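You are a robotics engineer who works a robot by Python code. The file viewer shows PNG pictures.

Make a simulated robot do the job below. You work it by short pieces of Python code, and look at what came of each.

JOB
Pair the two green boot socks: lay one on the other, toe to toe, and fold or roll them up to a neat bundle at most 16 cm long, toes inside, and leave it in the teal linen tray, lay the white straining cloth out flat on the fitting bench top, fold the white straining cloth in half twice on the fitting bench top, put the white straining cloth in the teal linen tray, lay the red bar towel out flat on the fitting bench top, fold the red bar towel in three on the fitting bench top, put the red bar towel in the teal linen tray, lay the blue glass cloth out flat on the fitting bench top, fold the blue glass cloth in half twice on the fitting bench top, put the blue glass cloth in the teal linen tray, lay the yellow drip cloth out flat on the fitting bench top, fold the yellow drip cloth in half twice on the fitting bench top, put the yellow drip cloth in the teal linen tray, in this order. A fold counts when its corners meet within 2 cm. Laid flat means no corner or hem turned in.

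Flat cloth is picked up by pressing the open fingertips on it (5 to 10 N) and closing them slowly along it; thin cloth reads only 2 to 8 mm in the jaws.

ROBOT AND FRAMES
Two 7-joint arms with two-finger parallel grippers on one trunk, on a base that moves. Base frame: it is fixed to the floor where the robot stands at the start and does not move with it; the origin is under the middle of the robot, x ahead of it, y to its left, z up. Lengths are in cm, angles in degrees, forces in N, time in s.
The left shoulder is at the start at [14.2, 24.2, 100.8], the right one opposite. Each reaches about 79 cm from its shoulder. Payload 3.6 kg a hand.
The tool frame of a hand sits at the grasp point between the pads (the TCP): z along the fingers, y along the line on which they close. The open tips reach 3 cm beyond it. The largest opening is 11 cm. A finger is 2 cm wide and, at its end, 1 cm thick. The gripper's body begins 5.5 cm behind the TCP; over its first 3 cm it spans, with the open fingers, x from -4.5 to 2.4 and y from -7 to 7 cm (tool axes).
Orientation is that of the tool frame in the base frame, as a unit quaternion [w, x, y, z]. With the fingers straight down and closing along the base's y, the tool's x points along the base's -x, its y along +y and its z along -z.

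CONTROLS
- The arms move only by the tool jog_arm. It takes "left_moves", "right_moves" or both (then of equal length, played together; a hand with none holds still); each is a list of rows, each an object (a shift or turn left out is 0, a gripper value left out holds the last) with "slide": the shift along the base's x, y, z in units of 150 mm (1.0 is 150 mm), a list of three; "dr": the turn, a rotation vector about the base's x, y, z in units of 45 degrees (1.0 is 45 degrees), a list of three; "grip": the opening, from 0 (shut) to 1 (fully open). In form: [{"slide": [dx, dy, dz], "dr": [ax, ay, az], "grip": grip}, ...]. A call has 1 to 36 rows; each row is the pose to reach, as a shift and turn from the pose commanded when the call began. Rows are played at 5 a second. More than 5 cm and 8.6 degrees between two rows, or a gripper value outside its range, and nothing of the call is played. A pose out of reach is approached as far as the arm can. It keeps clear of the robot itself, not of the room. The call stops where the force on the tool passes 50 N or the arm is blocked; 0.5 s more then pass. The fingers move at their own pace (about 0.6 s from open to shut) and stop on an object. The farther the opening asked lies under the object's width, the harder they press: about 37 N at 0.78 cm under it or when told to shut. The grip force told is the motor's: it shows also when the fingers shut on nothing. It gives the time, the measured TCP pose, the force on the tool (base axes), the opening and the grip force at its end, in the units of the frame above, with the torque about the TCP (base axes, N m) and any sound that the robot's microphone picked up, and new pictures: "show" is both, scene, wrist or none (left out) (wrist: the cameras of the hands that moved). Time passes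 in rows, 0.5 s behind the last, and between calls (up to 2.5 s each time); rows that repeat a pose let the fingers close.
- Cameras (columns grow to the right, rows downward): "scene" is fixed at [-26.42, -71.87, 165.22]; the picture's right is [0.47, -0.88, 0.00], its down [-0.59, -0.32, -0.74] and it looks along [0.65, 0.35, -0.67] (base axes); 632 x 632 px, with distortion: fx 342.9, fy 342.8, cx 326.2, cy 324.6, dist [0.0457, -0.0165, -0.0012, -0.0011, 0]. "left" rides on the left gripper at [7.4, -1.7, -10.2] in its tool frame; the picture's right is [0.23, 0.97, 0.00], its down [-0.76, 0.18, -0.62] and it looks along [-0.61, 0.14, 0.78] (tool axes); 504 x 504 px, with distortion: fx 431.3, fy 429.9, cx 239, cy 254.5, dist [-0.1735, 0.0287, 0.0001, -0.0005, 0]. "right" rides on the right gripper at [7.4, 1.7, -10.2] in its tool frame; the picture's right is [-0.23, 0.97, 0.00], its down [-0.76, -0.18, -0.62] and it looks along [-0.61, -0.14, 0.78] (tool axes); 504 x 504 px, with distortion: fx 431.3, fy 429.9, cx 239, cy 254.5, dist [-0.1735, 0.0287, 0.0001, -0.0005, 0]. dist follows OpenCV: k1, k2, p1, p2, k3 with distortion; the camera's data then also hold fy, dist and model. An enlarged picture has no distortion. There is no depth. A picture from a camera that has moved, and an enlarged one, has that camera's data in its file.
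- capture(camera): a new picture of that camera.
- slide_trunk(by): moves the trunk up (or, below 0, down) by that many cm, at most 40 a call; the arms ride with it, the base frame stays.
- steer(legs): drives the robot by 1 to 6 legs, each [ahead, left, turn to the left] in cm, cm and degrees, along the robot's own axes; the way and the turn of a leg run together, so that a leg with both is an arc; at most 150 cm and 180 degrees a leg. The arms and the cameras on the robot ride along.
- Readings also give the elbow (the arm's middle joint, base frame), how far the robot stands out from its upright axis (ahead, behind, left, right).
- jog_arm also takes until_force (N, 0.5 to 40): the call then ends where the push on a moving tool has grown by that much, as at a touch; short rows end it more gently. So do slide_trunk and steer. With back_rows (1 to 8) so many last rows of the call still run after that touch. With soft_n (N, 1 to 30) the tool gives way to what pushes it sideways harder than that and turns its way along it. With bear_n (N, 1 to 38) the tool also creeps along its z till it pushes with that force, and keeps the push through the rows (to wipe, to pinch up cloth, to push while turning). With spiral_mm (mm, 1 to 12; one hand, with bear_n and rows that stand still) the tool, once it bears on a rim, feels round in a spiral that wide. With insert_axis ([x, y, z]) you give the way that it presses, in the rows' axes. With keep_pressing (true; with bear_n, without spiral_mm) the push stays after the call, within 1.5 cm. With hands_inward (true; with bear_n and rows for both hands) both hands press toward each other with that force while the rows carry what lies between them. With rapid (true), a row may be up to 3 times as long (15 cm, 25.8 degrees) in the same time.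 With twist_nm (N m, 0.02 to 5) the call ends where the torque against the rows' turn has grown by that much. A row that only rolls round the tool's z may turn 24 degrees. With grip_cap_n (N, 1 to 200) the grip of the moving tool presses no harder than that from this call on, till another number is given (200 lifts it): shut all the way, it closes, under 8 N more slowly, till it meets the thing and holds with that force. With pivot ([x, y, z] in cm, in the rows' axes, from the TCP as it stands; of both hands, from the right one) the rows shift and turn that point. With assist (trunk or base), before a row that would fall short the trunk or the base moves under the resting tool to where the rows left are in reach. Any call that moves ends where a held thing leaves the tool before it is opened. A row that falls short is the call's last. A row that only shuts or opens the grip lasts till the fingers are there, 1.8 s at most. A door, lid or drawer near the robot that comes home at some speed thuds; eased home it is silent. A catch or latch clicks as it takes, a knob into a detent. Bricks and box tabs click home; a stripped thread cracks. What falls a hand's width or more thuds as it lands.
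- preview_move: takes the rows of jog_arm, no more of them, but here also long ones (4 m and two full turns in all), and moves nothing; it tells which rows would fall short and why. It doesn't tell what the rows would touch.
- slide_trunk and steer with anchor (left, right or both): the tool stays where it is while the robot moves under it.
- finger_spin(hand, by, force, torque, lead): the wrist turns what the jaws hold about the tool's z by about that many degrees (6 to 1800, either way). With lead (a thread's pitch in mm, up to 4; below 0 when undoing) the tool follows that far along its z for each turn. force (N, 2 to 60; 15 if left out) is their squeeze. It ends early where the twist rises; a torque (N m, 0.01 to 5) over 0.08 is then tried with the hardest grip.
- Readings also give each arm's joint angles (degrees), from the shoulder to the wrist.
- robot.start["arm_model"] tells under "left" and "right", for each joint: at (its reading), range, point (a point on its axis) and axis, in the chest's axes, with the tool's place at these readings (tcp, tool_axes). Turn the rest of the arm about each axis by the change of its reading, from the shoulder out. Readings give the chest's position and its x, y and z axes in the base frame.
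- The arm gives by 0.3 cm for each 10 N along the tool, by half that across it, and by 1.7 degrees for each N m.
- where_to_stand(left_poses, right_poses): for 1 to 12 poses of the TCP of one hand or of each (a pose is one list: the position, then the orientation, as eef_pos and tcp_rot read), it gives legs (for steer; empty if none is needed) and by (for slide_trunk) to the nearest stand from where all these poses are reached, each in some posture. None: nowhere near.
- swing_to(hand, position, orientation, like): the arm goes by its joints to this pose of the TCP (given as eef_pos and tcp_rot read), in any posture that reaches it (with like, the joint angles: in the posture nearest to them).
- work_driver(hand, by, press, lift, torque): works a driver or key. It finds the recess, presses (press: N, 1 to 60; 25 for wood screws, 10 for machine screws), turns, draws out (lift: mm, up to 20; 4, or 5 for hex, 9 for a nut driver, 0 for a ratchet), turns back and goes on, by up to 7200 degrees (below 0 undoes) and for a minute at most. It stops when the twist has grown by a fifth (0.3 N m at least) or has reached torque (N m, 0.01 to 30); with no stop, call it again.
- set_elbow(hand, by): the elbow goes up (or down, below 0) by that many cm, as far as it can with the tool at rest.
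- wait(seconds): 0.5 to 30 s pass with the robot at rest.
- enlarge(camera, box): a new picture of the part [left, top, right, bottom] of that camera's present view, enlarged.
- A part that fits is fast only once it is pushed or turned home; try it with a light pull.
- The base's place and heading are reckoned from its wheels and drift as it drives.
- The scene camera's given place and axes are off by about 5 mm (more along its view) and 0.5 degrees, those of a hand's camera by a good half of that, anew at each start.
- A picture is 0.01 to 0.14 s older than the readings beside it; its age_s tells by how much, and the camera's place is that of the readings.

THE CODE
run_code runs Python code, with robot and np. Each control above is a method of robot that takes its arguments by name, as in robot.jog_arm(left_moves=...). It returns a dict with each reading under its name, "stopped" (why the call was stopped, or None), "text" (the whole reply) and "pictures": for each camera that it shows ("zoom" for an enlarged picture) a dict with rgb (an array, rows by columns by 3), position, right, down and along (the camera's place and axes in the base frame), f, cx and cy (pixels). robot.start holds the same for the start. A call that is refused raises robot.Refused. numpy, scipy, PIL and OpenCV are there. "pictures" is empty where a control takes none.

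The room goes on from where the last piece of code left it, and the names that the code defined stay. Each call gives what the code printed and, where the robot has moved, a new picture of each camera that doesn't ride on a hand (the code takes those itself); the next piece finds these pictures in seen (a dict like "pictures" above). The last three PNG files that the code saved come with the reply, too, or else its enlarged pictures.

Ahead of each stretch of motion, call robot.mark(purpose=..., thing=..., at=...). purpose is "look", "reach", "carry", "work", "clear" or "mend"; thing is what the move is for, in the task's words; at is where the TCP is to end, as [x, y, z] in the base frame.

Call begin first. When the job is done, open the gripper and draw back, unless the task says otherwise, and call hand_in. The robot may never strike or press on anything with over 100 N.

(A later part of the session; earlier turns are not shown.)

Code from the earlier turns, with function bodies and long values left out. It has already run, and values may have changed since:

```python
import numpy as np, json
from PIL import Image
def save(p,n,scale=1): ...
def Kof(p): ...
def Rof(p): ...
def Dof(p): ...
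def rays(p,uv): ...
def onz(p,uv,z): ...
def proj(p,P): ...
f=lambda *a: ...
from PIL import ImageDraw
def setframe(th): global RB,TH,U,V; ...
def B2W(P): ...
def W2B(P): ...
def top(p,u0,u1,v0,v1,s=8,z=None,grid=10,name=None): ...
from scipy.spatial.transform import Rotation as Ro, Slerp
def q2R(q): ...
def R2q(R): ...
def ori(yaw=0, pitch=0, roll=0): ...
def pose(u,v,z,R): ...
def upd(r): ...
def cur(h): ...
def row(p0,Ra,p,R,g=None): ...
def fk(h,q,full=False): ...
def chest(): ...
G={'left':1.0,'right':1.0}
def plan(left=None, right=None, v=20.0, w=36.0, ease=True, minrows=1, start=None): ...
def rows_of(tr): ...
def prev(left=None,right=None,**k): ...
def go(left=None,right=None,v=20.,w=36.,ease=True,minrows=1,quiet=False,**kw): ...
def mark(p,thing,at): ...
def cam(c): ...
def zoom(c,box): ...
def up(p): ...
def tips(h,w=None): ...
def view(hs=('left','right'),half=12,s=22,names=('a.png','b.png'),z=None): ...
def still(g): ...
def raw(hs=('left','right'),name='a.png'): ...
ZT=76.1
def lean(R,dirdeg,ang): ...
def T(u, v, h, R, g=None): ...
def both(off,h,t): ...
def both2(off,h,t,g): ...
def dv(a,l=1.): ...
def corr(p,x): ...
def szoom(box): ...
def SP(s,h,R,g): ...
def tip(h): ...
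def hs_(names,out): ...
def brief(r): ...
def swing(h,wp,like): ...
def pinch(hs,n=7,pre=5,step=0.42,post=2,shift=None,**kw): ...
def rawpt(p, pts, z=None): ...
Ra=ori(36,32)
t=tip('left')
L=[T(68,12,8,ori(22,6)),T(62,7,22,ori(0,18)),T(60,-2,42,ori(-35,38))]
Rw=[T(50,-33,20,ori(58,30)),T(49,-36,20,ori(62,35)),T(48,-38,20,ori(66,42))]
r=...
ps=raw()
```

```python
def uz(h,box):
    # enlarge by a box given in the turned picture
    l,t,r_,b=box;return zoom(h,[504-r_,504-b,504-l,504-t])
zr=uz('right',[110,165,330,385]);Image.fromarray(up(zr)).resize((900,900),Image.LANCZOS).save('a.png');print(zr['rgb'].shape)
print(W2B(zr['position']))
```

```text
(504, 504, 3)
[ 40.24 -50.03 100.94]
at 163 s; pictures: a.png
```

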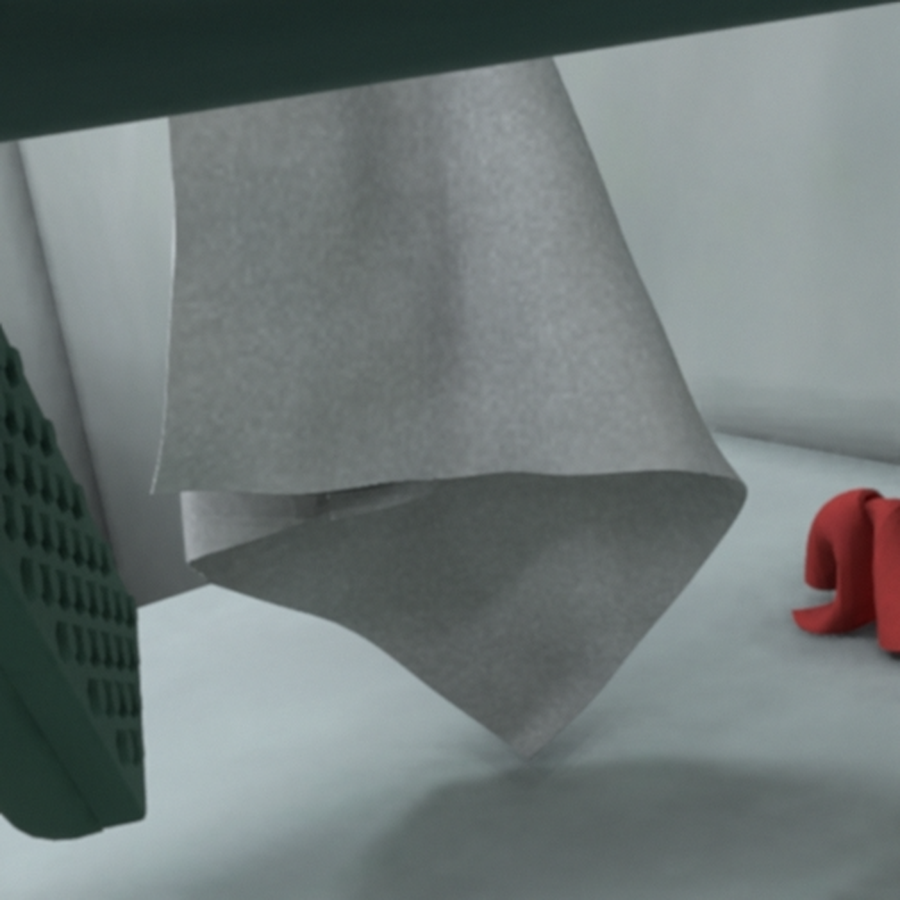

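```python
def tray(p,xy,size=None):
    # ray (origin, dir in bench frame) for a point of the turned picture shown at 'size' px
    H,W=p['rgb'].shape[:2];k=1 if size is None else W/size
    d=rays(p,[[W-1-((xy[0]+.5)*k-.5),H-1-((xy[1]+.5)*k-.5)]])[0];return W2B(p['position']),W2B(d)
def sray(p,xy,size=None):
    H,W=p['rgb'].shape[:2];k=1 if size is None else W/size
    return W2B(p['position']),W2B(rays(p,[[(xy[0]+.5)*k-.5,(xy[1]+.5)*k-.5]])[0])
def tri(*R):
    A=np.zeros((3,3));b=np.zeros(3)
    for o,d in R: M=np.eye(3)-np.outer(d,d);A+=M;b+=M@o
    x=np.linalg.solve(A,b);return x-np.array([0,0,ZT]),[round(float(np.linalg.norm(np.cross(x-o,d))),2) for o,d in R]
zs=szoom([185,185,265,285]);I=Image.fromarray(zs['rgb']);print(I.size)
I=I.resize((int(I.width*1.5),int(I.height*1.5)),Image.LANCZOS);d=ImageDraw.Draw(I)
for xy,col in(((152,492),'red'),((746,490),'lime'),((528,757),'cyan'),((188,562),'yellow')):
    o,dd=tray(zr,xy,900)
    for t in range(36,64,3):
        P=o+dd*t;uv=proj(zs,B2W(P))[0]*1.5;d.ellipse([uv[0]-2,uv[1]-2,uv[0]+2,uv[1]+2],fill=col);d.text(tuple(uv+3),str(t),fill=col)
    print(col,[(t,(o+dd*t-[0,0,ZT]).round(1).tolist()) for t in(42,48,54,60)])
I.save('a.png')
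```

```text
(632, 632)
red [(42, [51.7, -10.6, 15.7]), (48, [53.3, -5.0, 14.4]), (54, [54.9, 0.6, 13.1]), (60, [56.6, 6.2, 11.8])]
lime [(42, [64.0, -17.4, 13.1]), (48, [67.4, -12.8, 11.4]), (54, [70.7, -8.1, 9.7]), (60, [74.1, -3.5, 8.0])]
cyan [(42, [57.6, -15.7, 8.0]), (48, [60.1, -10.8, 5.6]), (54, [62.6, -5.9, 3.2]), (60, [65.0, -1.0, 0.8])]
yellow [(42, [52.0, -11.2, 14.0]), (48, [53.7, -5.6, 12.4]), (54, [55.3, -0.1, 10.9]), (60, [57.0, 5.5, 9.3])]
at 164 s; pictures: a.png
```

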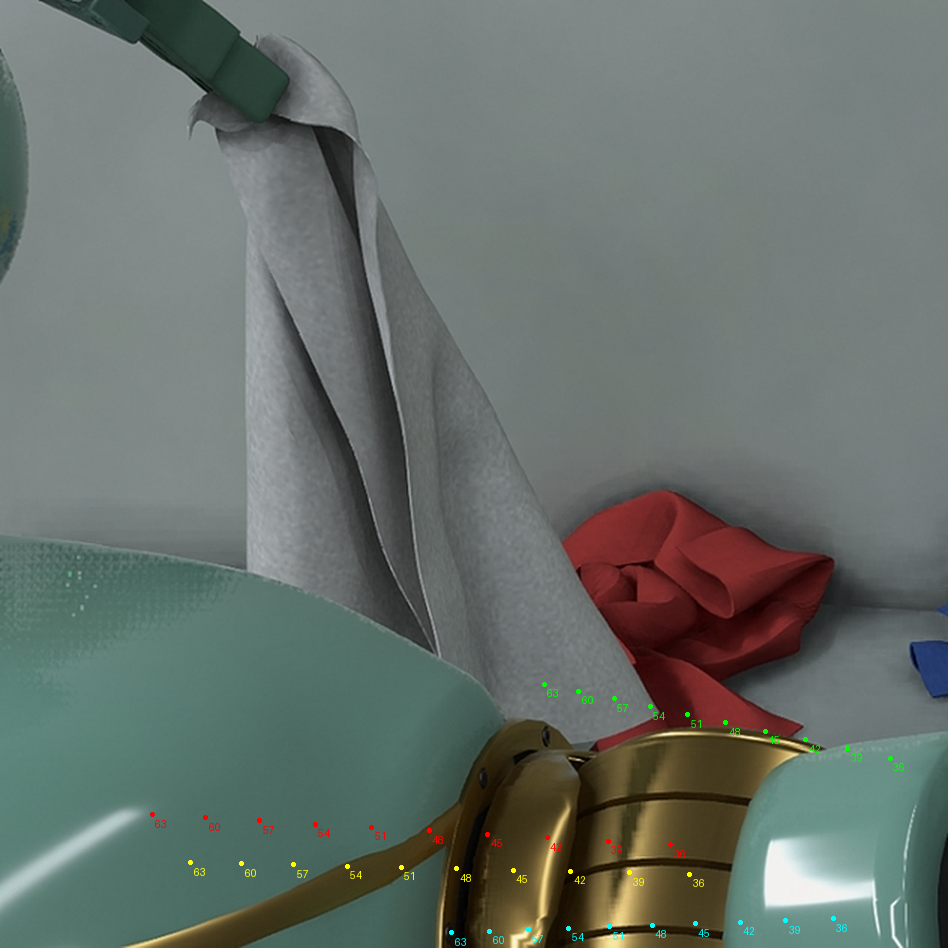

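```python
mark('reach','second corner of the white straining cloth',[59,-17,94])
L=[T(63,-5,43,ori(15,38))]
Rg=ori(48,70)
Rw=[T(55.5,-21.5,20.5,Rg,4)]
if 'every' in prev(L,Rw): r=go(L,Rw,v=14,w=28)
robot.wait(seconds=1.0)
ps=raw();zs=szoom([200,185,310,295]);save(zs,'c.png',1.5)
```

```text
8 rows: every row is in reach
l tip=[62.84 -4.84 43.2 ] F=[-0.3 -0.4 -0.8] w=0.20 gf=37 q=[131, 6, -79, 84, 130, -139, 140] elb=[ 42.  15. 127.]
r tip=[ 55.47 -21.43  20.77] F=[-0.5  0.3  0.1] w=3.98 gf=0 q=[23, 60, -20, 138, 66, -40, 17] elb=[ 21. -60.  96.]
t=168.0 stopped=None chest=[ 15.1  -6.5 112.8] []
at 169 s; pictures: scene, a.png, c.png
```

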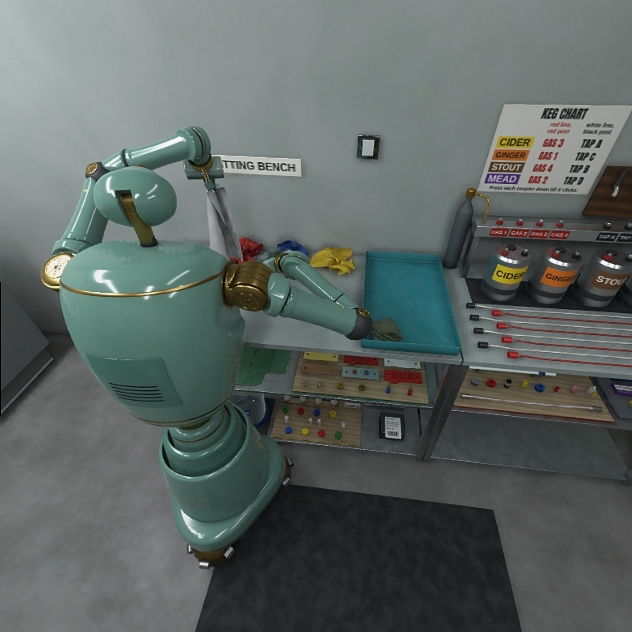

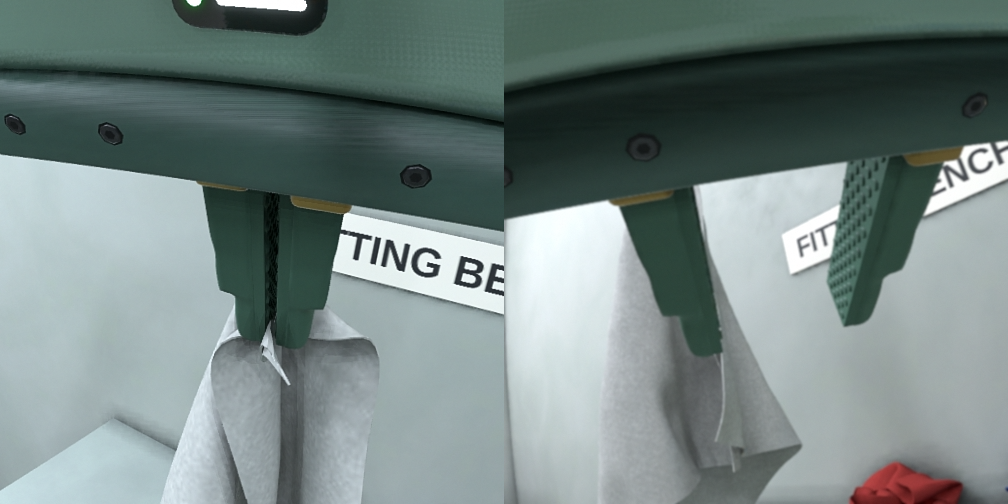

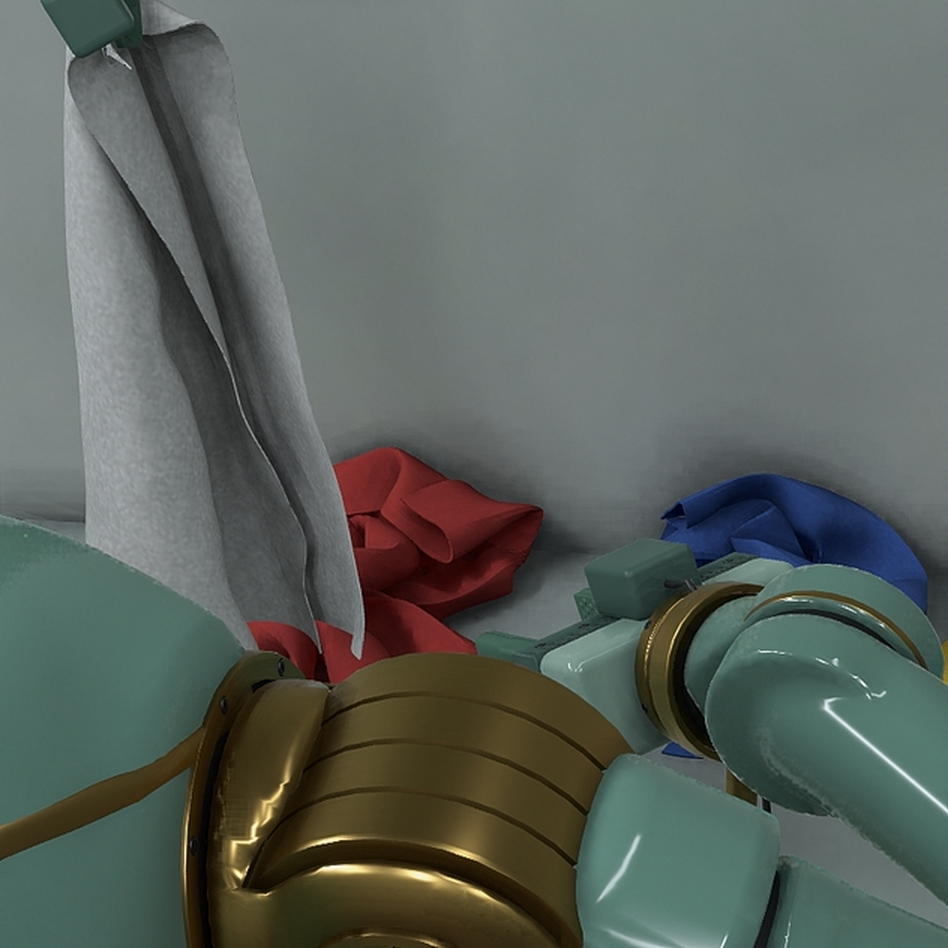

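```python
zr=uz('right',[150,330,324,504]);Image.fromarray(up(zr)).resize((900,900),Image.LANCZOS).save('a.png')
pr=ps['right']
for a in((212,442),(229,471)):
    for b in((359,659),(320,651)): print(a,b,tri(tray(pr,a),sray(zs,b,948)))
print(tri(tray(pr,(297,446)),sray(zs,(350,622),948)))
```

```text
(212, 442) (359, 659) (array([ 60.46, -11.37,  15.73]), [0.2, 0.2])
(212, 442) (320, 651) (array([61.96, -9.15, 15.32]), [0.48, 0.48])
(229, 471) (359, 659) (array([ 62.64, -10.23,  13.89]), [0.18, 0.18])
(229, 471) (320, 651) (array([64.43, -7.81, 13.26]), [0.07, 0.07])
(array([69.42, -8.52, 12.94]), [1.32, 1.32])
at 169 s; pictures: a.png
```

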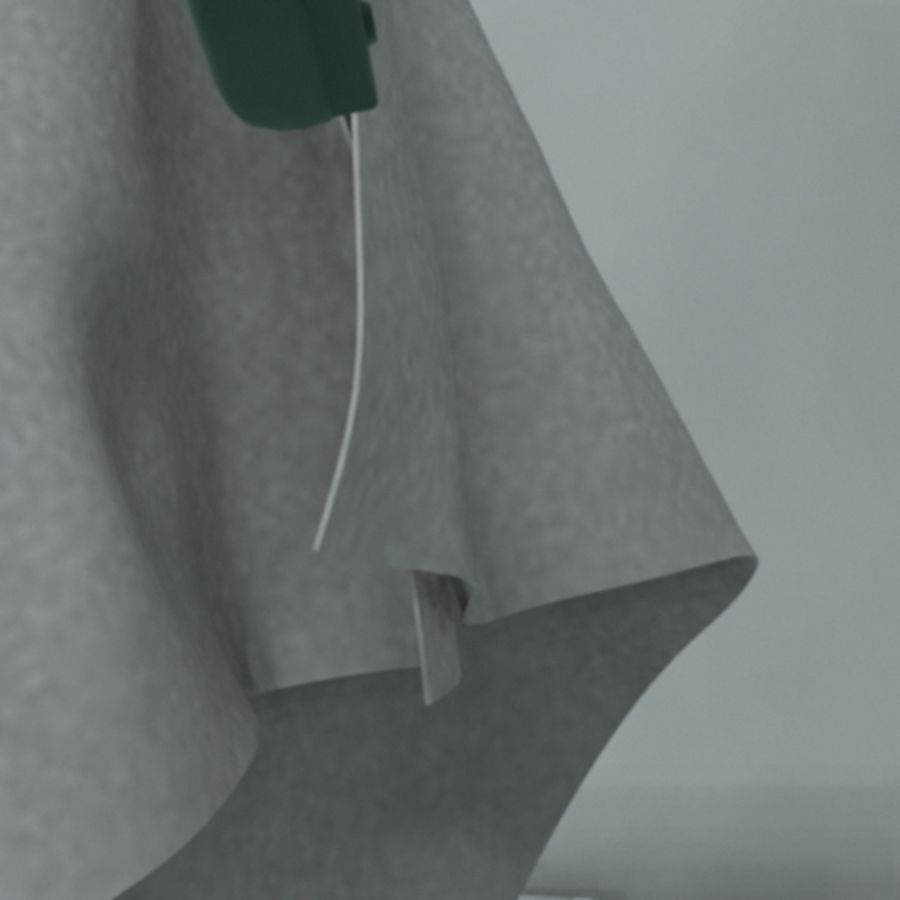

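```python
Rg=ori(40,72);tg=np.array([62.95,-9.8,16.65]);zt_=W2B(Rg.apply([0,0,1.]))
W=[T(*(tg-zt_*6),Rg,3.6),T(*tg,Rg,3.6)]
mark('reach','second corner of the white straining cloth',W[-1][0])
if 'every' in prev(None,W): r=go(None,W,v=9)
ps=raw(('right',));zs=szoom([215,230,275,290]);save(zs,'c.png',1.2)
```

```text
5 rows: every row is in reach
l tip=[62.84 -4.86 43.2 ] F=[ 0.1  0.5 -0.3] w=0.20 gf=37 q=[131, 6, -79, 84, 130, -139, 140] elb=[ 42.  15. 127.]
r tip=[ 62.99 -10.07  16.72] F=[ 1.1 -1.   0.1] w=3.61 gf=0 q=[35, 26, -37, 123, 39, -57, 30] elb=[ 28. -46.  86.]
t=172.3 stopped=None chest=[ 15.1  -6.5 112.8] []
at 172 s; pictures: scene, a.png, c.png
```

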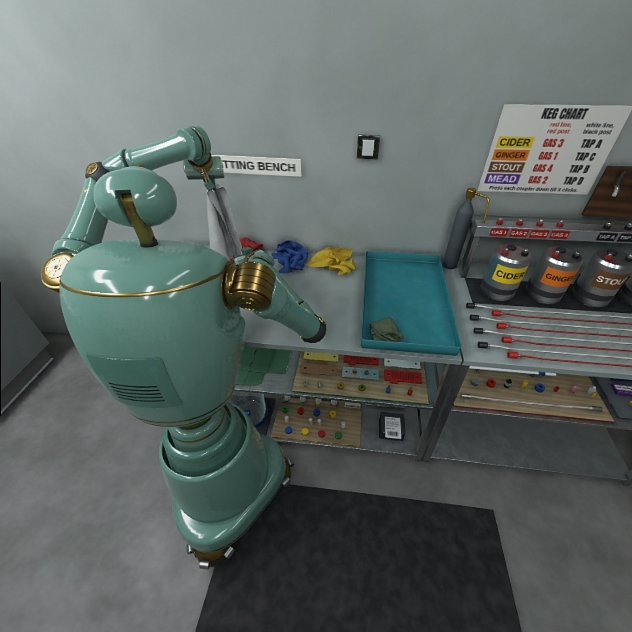

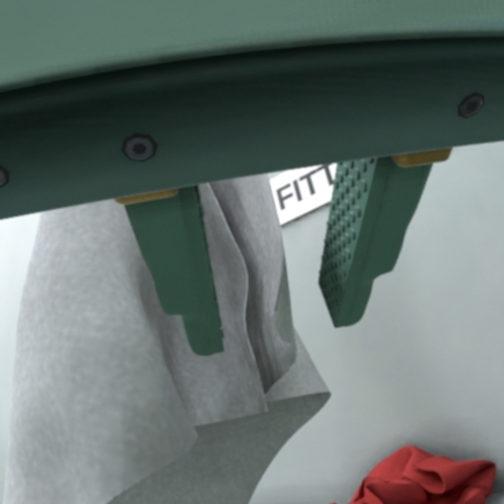

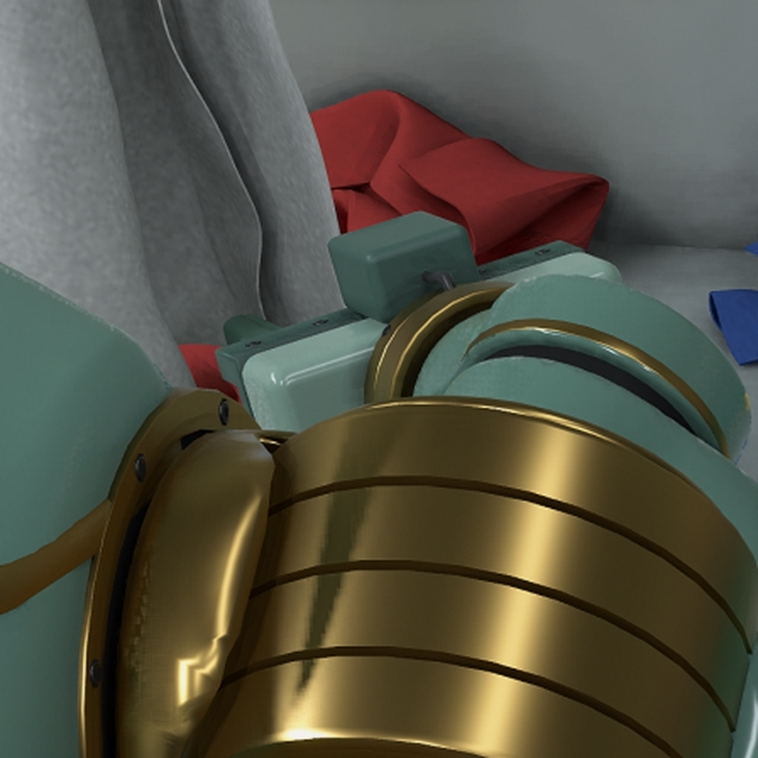

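```python
zr2=uz('right',[170,220,380,430]);Image.fromarray(up(zr2)).resize((840,840),Image.LANCZOS).save('a.png')
def intool(h,P): p,R=cur(h);return R.inv().apply(B2W(np.array(P)+[0,0,ZT])-p)
B_,e=tri(tray(pr,(212,442)),tray(ps['right'],(276,343)));D_,e2=tri(tray(pr,(229,471)),tray(ps['right'],(266,414)))
print(B_,e,intool('right',B_),D_,e2,intool('right',D_))
```

```text
[ 60.62 -11.72  15.57] [0.36, 0.36] [1.98 0.29 0.62] [63.76 -8.75 13.4 ] [0.09, 0.09] [2.71 0.52 5.4 ]
at 172 s; pictures: a.png
```

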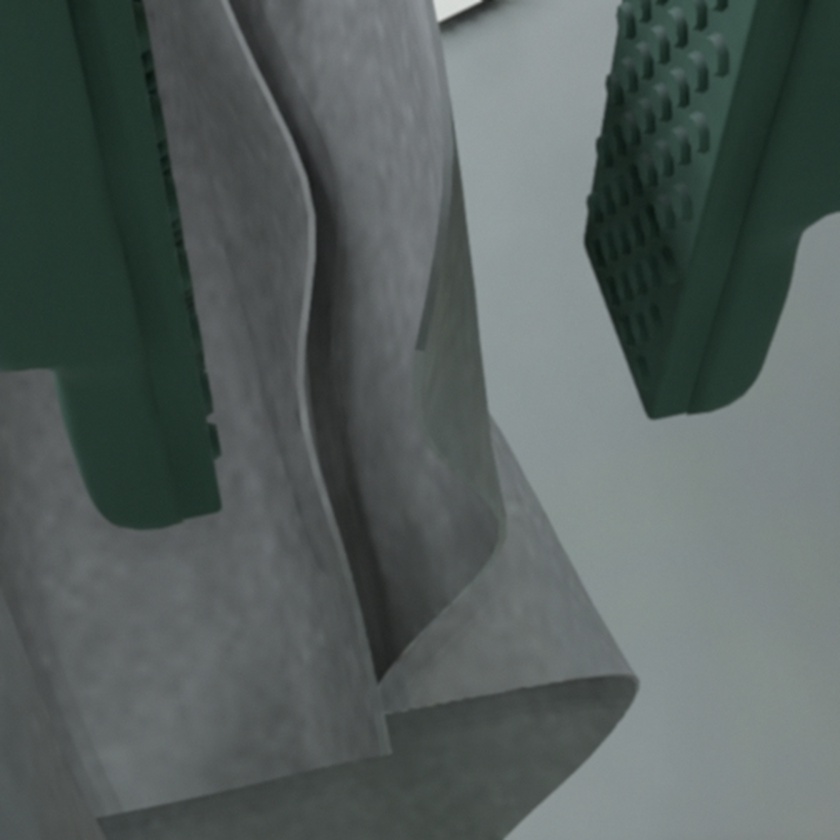

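```python
B_,e=tri(tray(pr,(212,442)),tray(zr2,(417,350),840));print(B_,e,intool('right',B_))
def grip(**g):
    r=upd(robot.jog_arm(**{h+'_moves':[still(v/11)]*2 for h,v in g.items()}))
    for h,v in g.items():G[h]=v/11
    brief(r);return r
r=grip(right=0)
ps=raw(('right',))
```

```text
[ 59.59 -12.74  15.95] [0.06, 0.06] [ 2.07  0.18 -0.87]
l tip=[62.83 -4.84 43.2 ] F=[ 0.5 -0.2 -1.5] w=0.20 gf=37 q=[131, 6, -79, 84, 130, -139, 140] elb=[ 42.  15. 127.]
r tip=[ 62.93 -10.12  16.71] F=[0.1 0.4 0.5] w=0.20 gf=37 q=[35, 26, -36, 123, 39, -57, 30] elb=[ 28. -46.  86.]
t=173.1 stopped=None chest=[ 15.1  -6.5 112.8] ['left_mean force: [0.06, 0.03, -0.38]', 'right_mean force: [-0.07, 0.2, 0.0]']
at 173 s; pictures: scene, a.png
```

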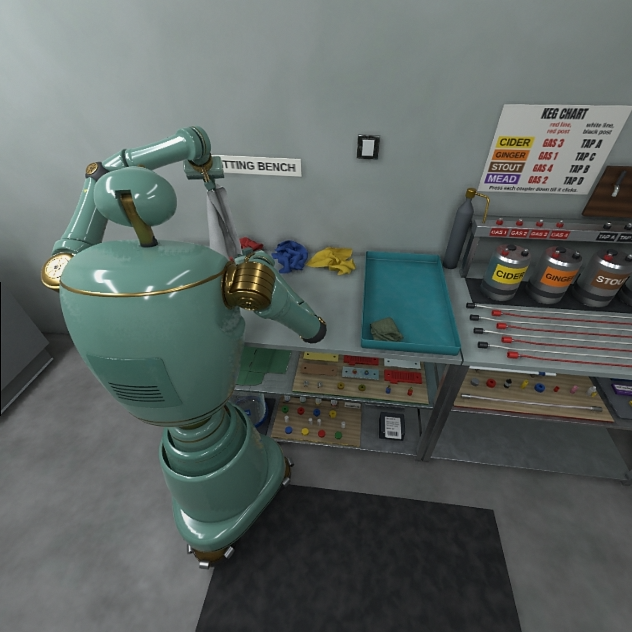

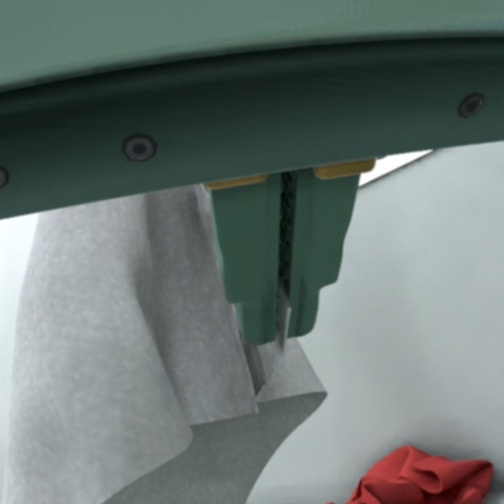

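```python
RL=ori(-47,28);RR=lean(ori(90),0,30)
L=[T(64,-1.5,41,ori(-10,35)),T(67,0.5,36.5,ori(-32,31)),T(70,1,33,RL)]
mid=Slerp([0,1],Ro.concatenate([Rg,RR]))
Rw=[T(64.5,-17,20.5,mid(0.33)),T(67,-23,26,mid(0.66)),T(69.5,-25,32,RR)]
o=plan(L,Rw,v=12,w=25)
print([round(np.linalg.norm(a[0]+a[1].apply([0,0,3.])-b[0]-b[1].apply([0,0,3.])),1) for a,b in zip(o['left'],o['right'])])
mark('work','lay out the white straining cloth',Rw[-1][0])
if 'every' in prev(L,Rw): r=go(L,Rw,v=12,w=25)
ps=raw();zs=szoom([180,170,330,320]);save(zs,'c.png',1.3)
```

```text
[np.float64(27.0), np.float64(26.9), np.float64(26.6), np.float64(26.3), np.float64(26.0), np.float64(25.8), np.float64(25.7), np.float64(25.6), np.float64(25.7), np.float64(25.7), np.float64(25.8), np.float64(25.7), np.float64(25.6), np.float64(25.6), np.float64(25.7), np.float64(25.8), np.float64(26.0), np.float64(26.0)]
12 rows: every row is in reach
l tip=[69.96  0.79 32.83] F=[-1.1  0.1 -1.1] w=0.20 gf=37 q=[94, 14, -39, 80, 115, -137, 55] elb=[ 46.  20. 110.]
r tip=[ 69.64 -24.76  32.03] F=[ 0.1 -0.4 -1.2] w=0.20 gf=37 q=[100, 33, -59, 96, 110, -128, 9] elb=[ 43. -49. 112.]
t=177.8 stopped=None chest=[ 15.   -6.5 112.8] []
at 178 s; pictures: scene, a.png, c.png
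```

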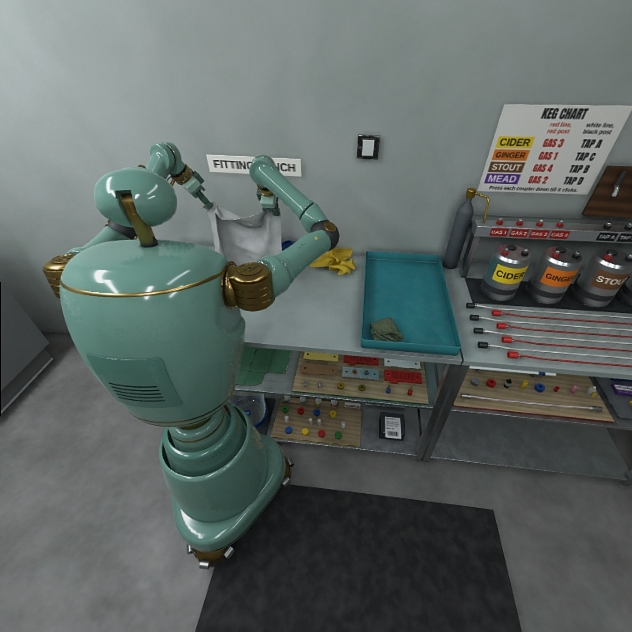

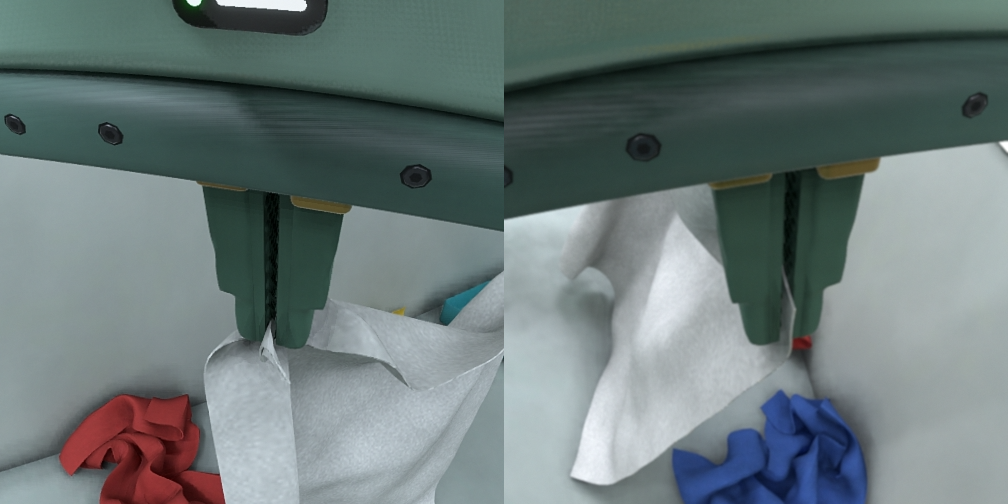

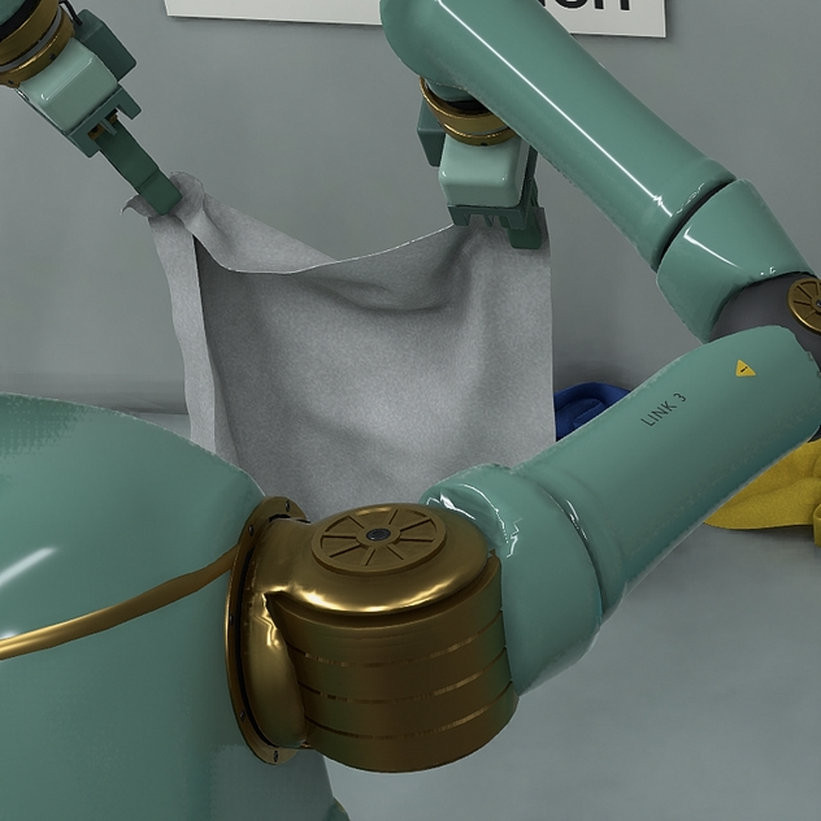

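```python
RL=lean(ori(-45),180,6)
L=[T(69.5,2.8,31.5,RL)];Rw=[T(70,-25.5,30.8,RR)]
if 'every' in prev(L,Rw): r=go(L,Rw,v=8,w=25)
ps=raw();zs=szoom([190,175,300,285]);save(zs,'c.png',1.3)
```

```text
6 rows: every row is in reach
l tip=[69.67  2.88 31.54] F=[-0.  -0.5 -0.6] w=0.20 gf=37 q=[120, -15, -54, 1, 121, -151, 33] elb=[ 43.   4. 123.]
r tip=[ 69.91 -25.5   30.81] F=[-0.  -0.1  0. ] w=0.20 gf=37 q=[96, 34, -56, 97, 107, -127, 6] elb=[ 42. -49. 111.]
t=181.6 stopped=None chest=[ 15.   -6.5 113.3] []
at 183 s; pictures: scene, a.png, c.png
```

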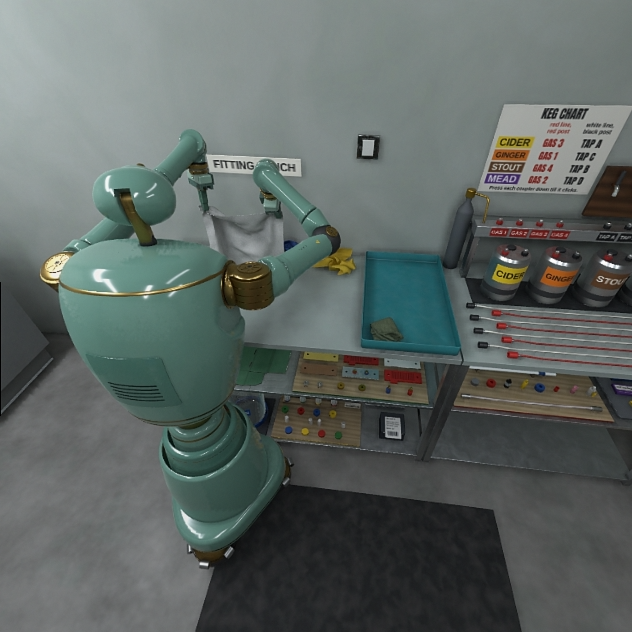

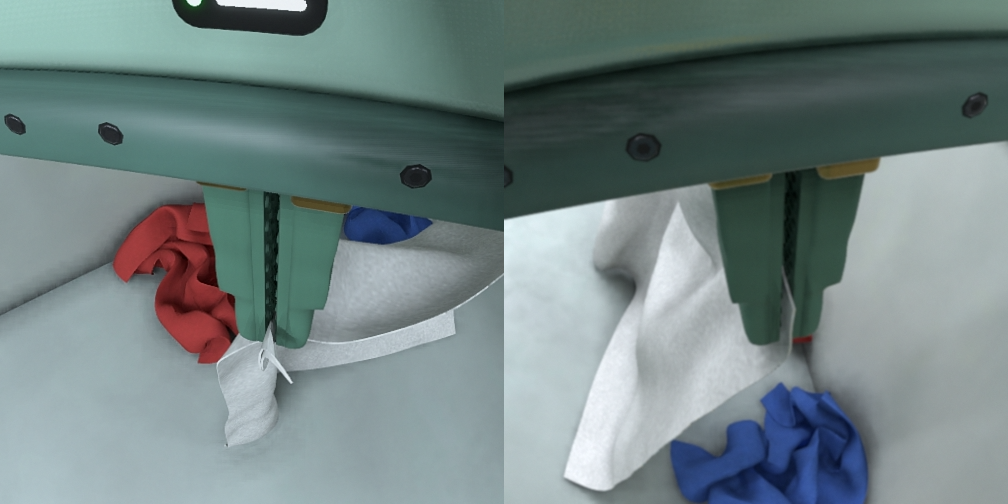

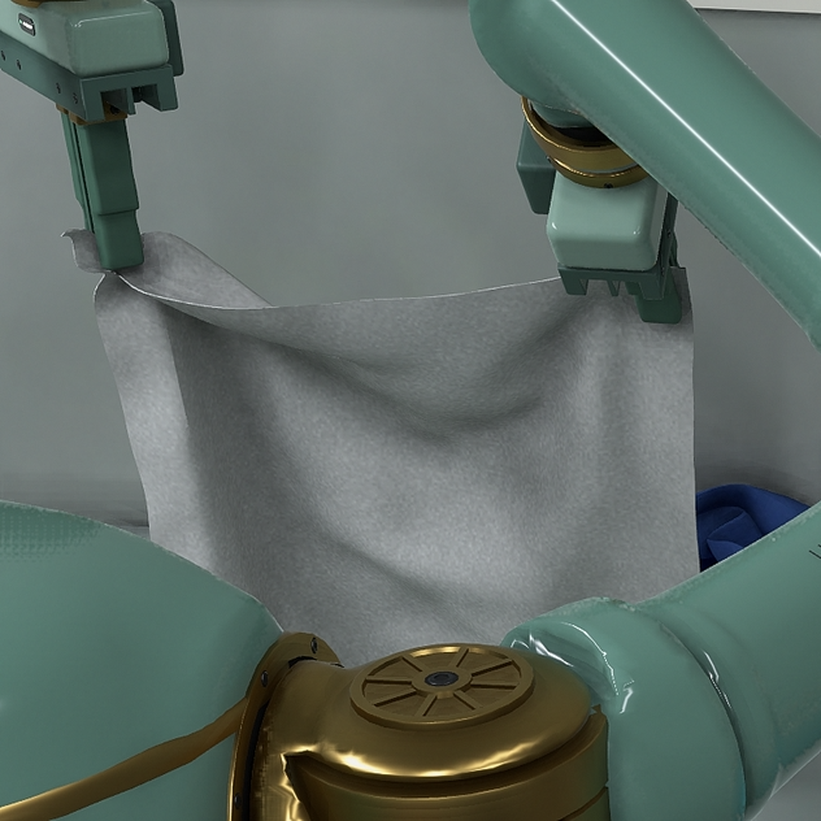

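```python
print(tri(tray(ps['left'],(456,335)),tray(ps['right'],(567-504,478))),rawpt(ps['left'],[228,445,456,335,455,310]),rawpt(ps['right'],[63,478,100,488]))
RL=ori(-45,6)
L=[T(70.5,3.5,36,RL)];Rw=[T(71.5,-26,35.3,RR)]
if 'every' in prev(L,Rw): r=go(L,Rw,v=8,w=25)
ps=raw();zs=szoom([190,165,300,275]);save(zs,'c.png',1.3)
```

```text
(array([ 66.95, -23.65,   0.56]), [0.57, 0.57]) [[ 70.29   4.77  76.1 ]
 [ 66.4  -23.92  76.1 ]
 [ 68.84 -26.16  76.1 ]] [[ 67.6  -23.58  76.1 ]
 [ 70.8  -24.58  76.1 ]]
3 rows: every row is in reach
l tip=[70.54  3.4  36.14] F=[-0.4 -1.3 -0.2] w=0.20 gf=37 q=[114, 6, -59, 46, 140, -154, 59] elb=[ 45.  15. 120.]
r tip=[ 71.49 -26.08  35.29] F=[ 0.2 -0.1  0. ] w=0.20 gf=38 q=[103, 31, -56, 88, 111, -130, 4] elb=[ 43. -48. 114.]
t=184.7 stopped=None chest=[ 15.   -6.4 112.9] []
at 186 s; pictures: scene, a.png, c.png
```

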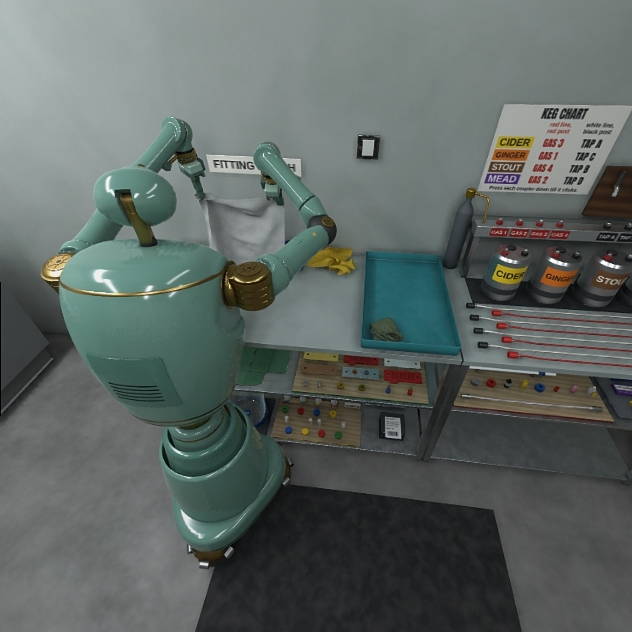

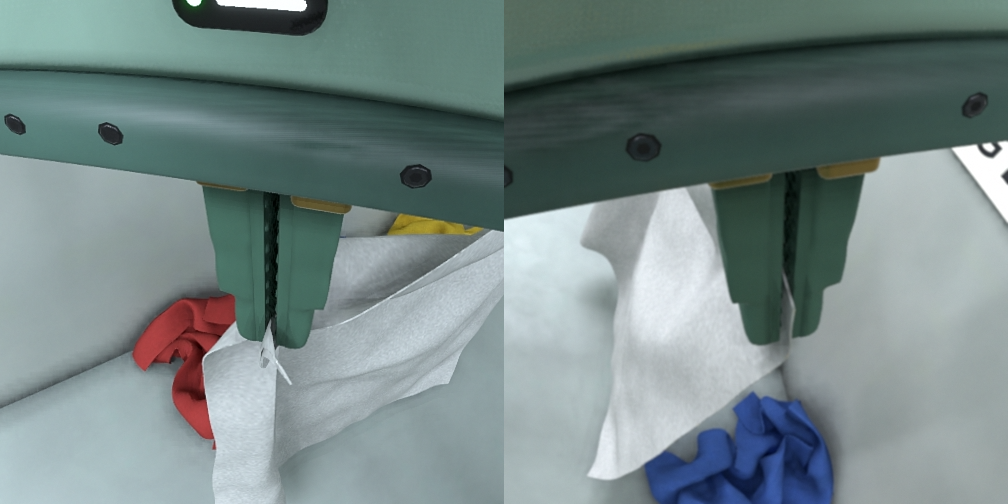

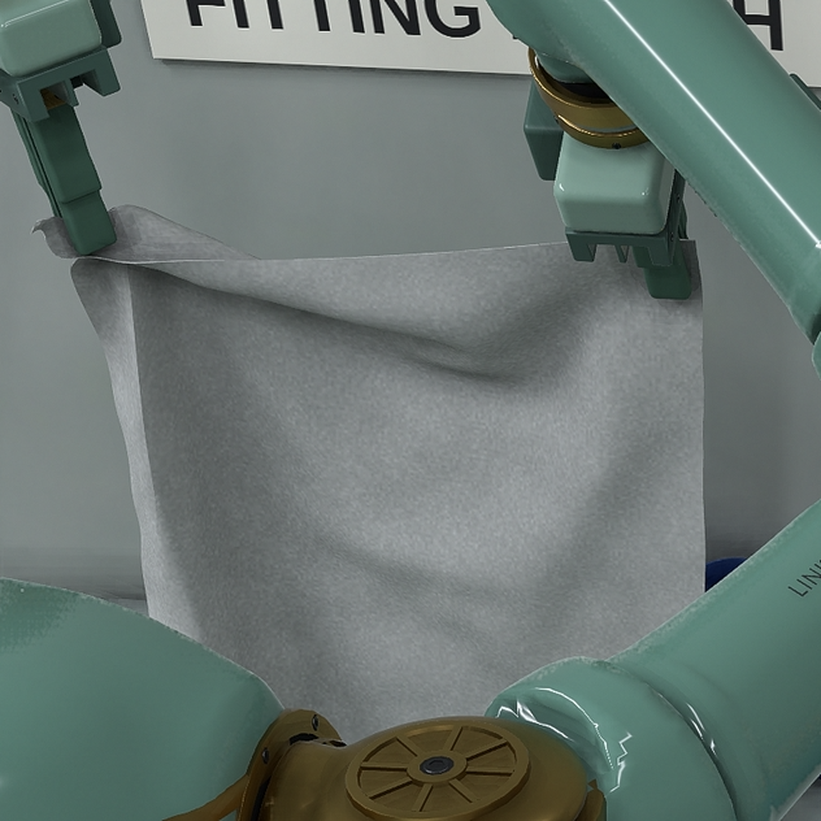

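```python
print(tri(tray(ps['left'],(449,384)),tray(ps['right'],(587-504,476))))
path=[(75,34.5,15,30),(73.5,32.2,12,30),(69,30.3,8,30),(62,24,5,28),(54,16,4,25),(46,7.5,4,22),(41,2.5,4,19),(39.2,0.6,4,18)]
L=[T(u,3.4,h+.3,ori(-45,p)) for u,h,p,l in path];Rw=[T(u+0.8,-26,h+(0.4 if h<3 else 0),lean(ori(90),0,l)) for u,h,p,l in path]
prev(L,Rw,v=12)
```

```text
(array([ 70.58, -23.89,   2.86]), [0.37, 0.37])
24 rows: every row is in reach
at 186 s; pictures: scene
```

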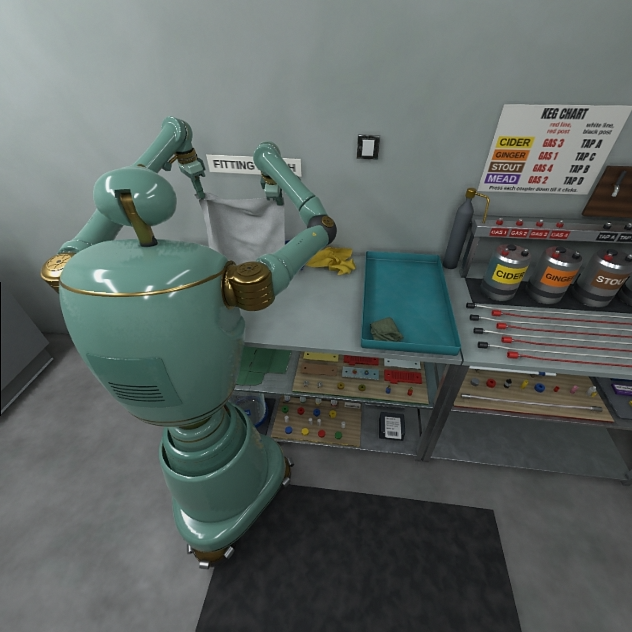

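```python
mark('work','lay the white straining cloth flat',Rw[-1][0])
r=go(L,Rw,v=12)
ps=raw();zs=szoom([210,230,340,360]);save(zs,'c.png',1.3)
```

```text
l tip=[39.07  3.33  0.7 ] F=[ 0.1 -0.6  0.6] w=0.20 gf=37 q=[58, 35, -79, 135, 95, -127, 91] elb=[35. 31. 94.]
r tip=[ 40.   -26.02   0.63] F=[-0.2  0.1 -0.3] w=0.20 gf=37 q=[53, 53, -83, 146, 66, -114, 35] elb=[ 29. -57.  97.]
t=192.2 stopped=None chest=[ 14.9  -6.5 113.2] []
at 192 s; pictures: scene, a.png, c.png
```

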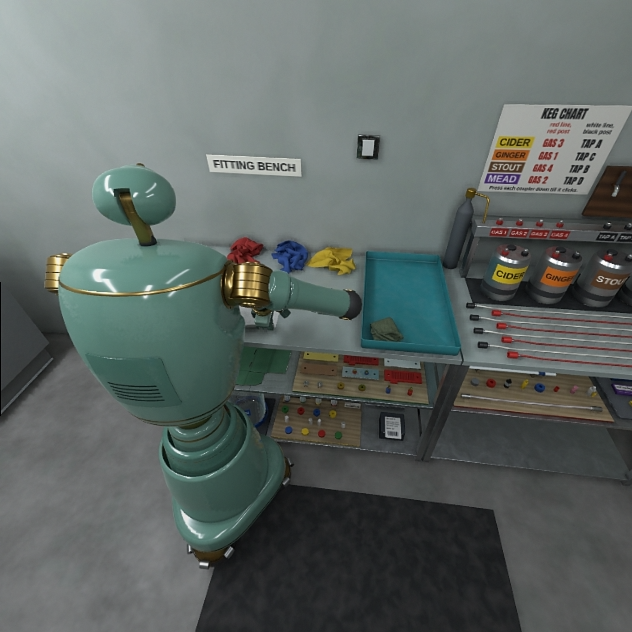

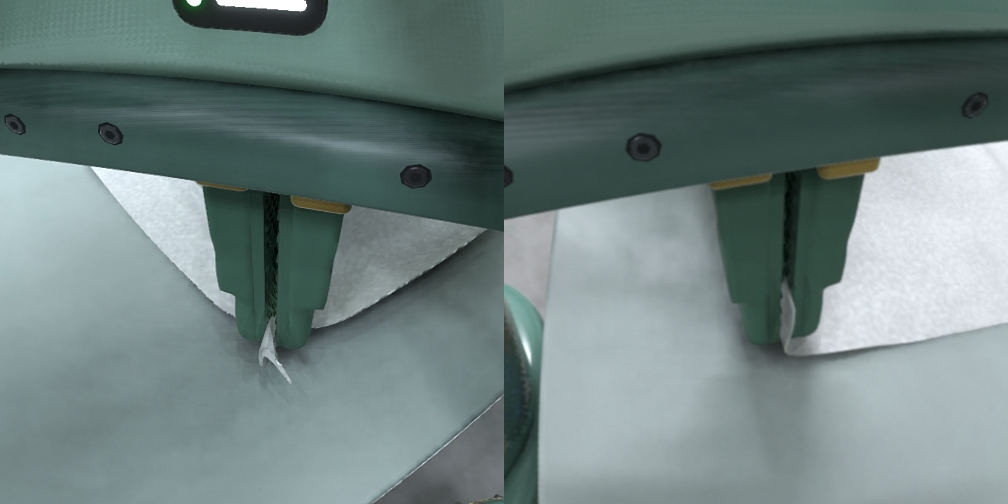

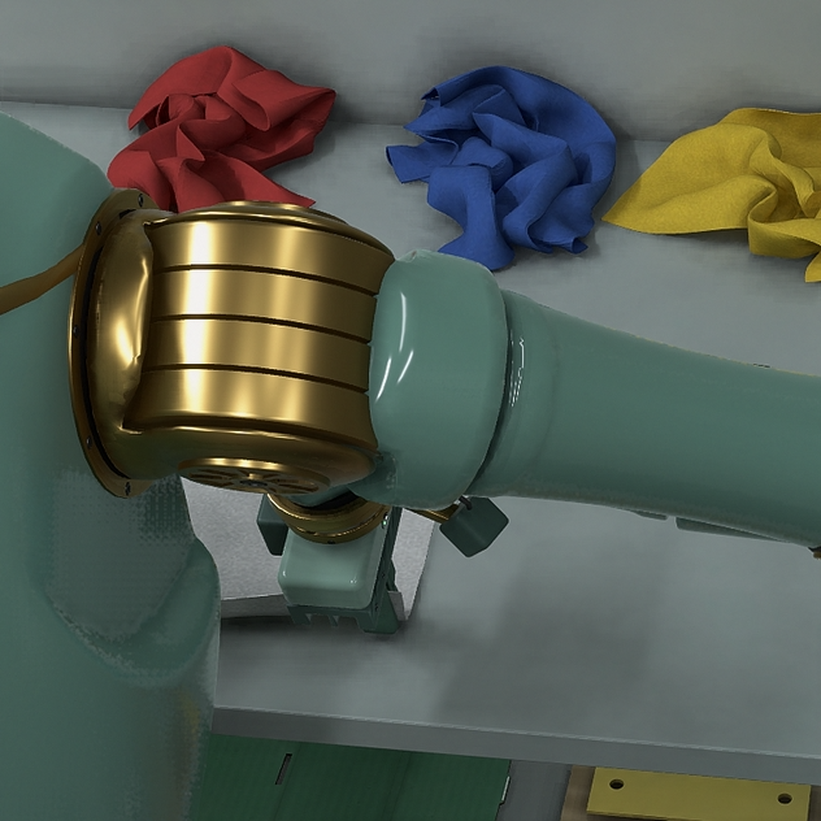

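```python
mark('clear','white straining cloth',[50,-31,105])
go([T(39.1,3.4,0.5,ori(-45,4),4.4)],[T(39.0,-26,0.9,lean(ori(90),0,13),2.6)],minrows=4,quiet=True)
L=[T(39,3.4,3,ori(-45,3),4.6),T(43,6,14,ori(-65)),T(51,8,27,ori(-90),4.8)]
Rw=[T(35.8,-26.2,1.4,lean(ori(90),0,2),3),T(41,-30,14,ori(90)),T(51,-31,27,ori(90),4.8)]
if 'every' in prev(L,Rw): r=go(L,Rw,v=16)
def both_top(u0=32,u1=80,v0=-36,v1=14,s=12,z=None,grid=5):
    ps=raw()
    for h,n in(('left','t1.png'),('right','t2.png')):top(ps[h],u0,u1,v0,v1,s=s,grid=grid,name=n,z=z)
    hs_(['t1.png','t2.png'],'b.png');return ps
ps=both_top()
```

```text
12 rows: right hand would fall short: row 2, 3, 4, 5, 6 (row 2: joint 4 at its end (1 is at the shoulder); short by 1.7 cm and 5.0 degrees; another posture of the arm reaches the last pose; with assist the robot looks for a place from which the rows are in reach)
at 194 s; pictures: scene, t1.png, t2.png, b.png
```

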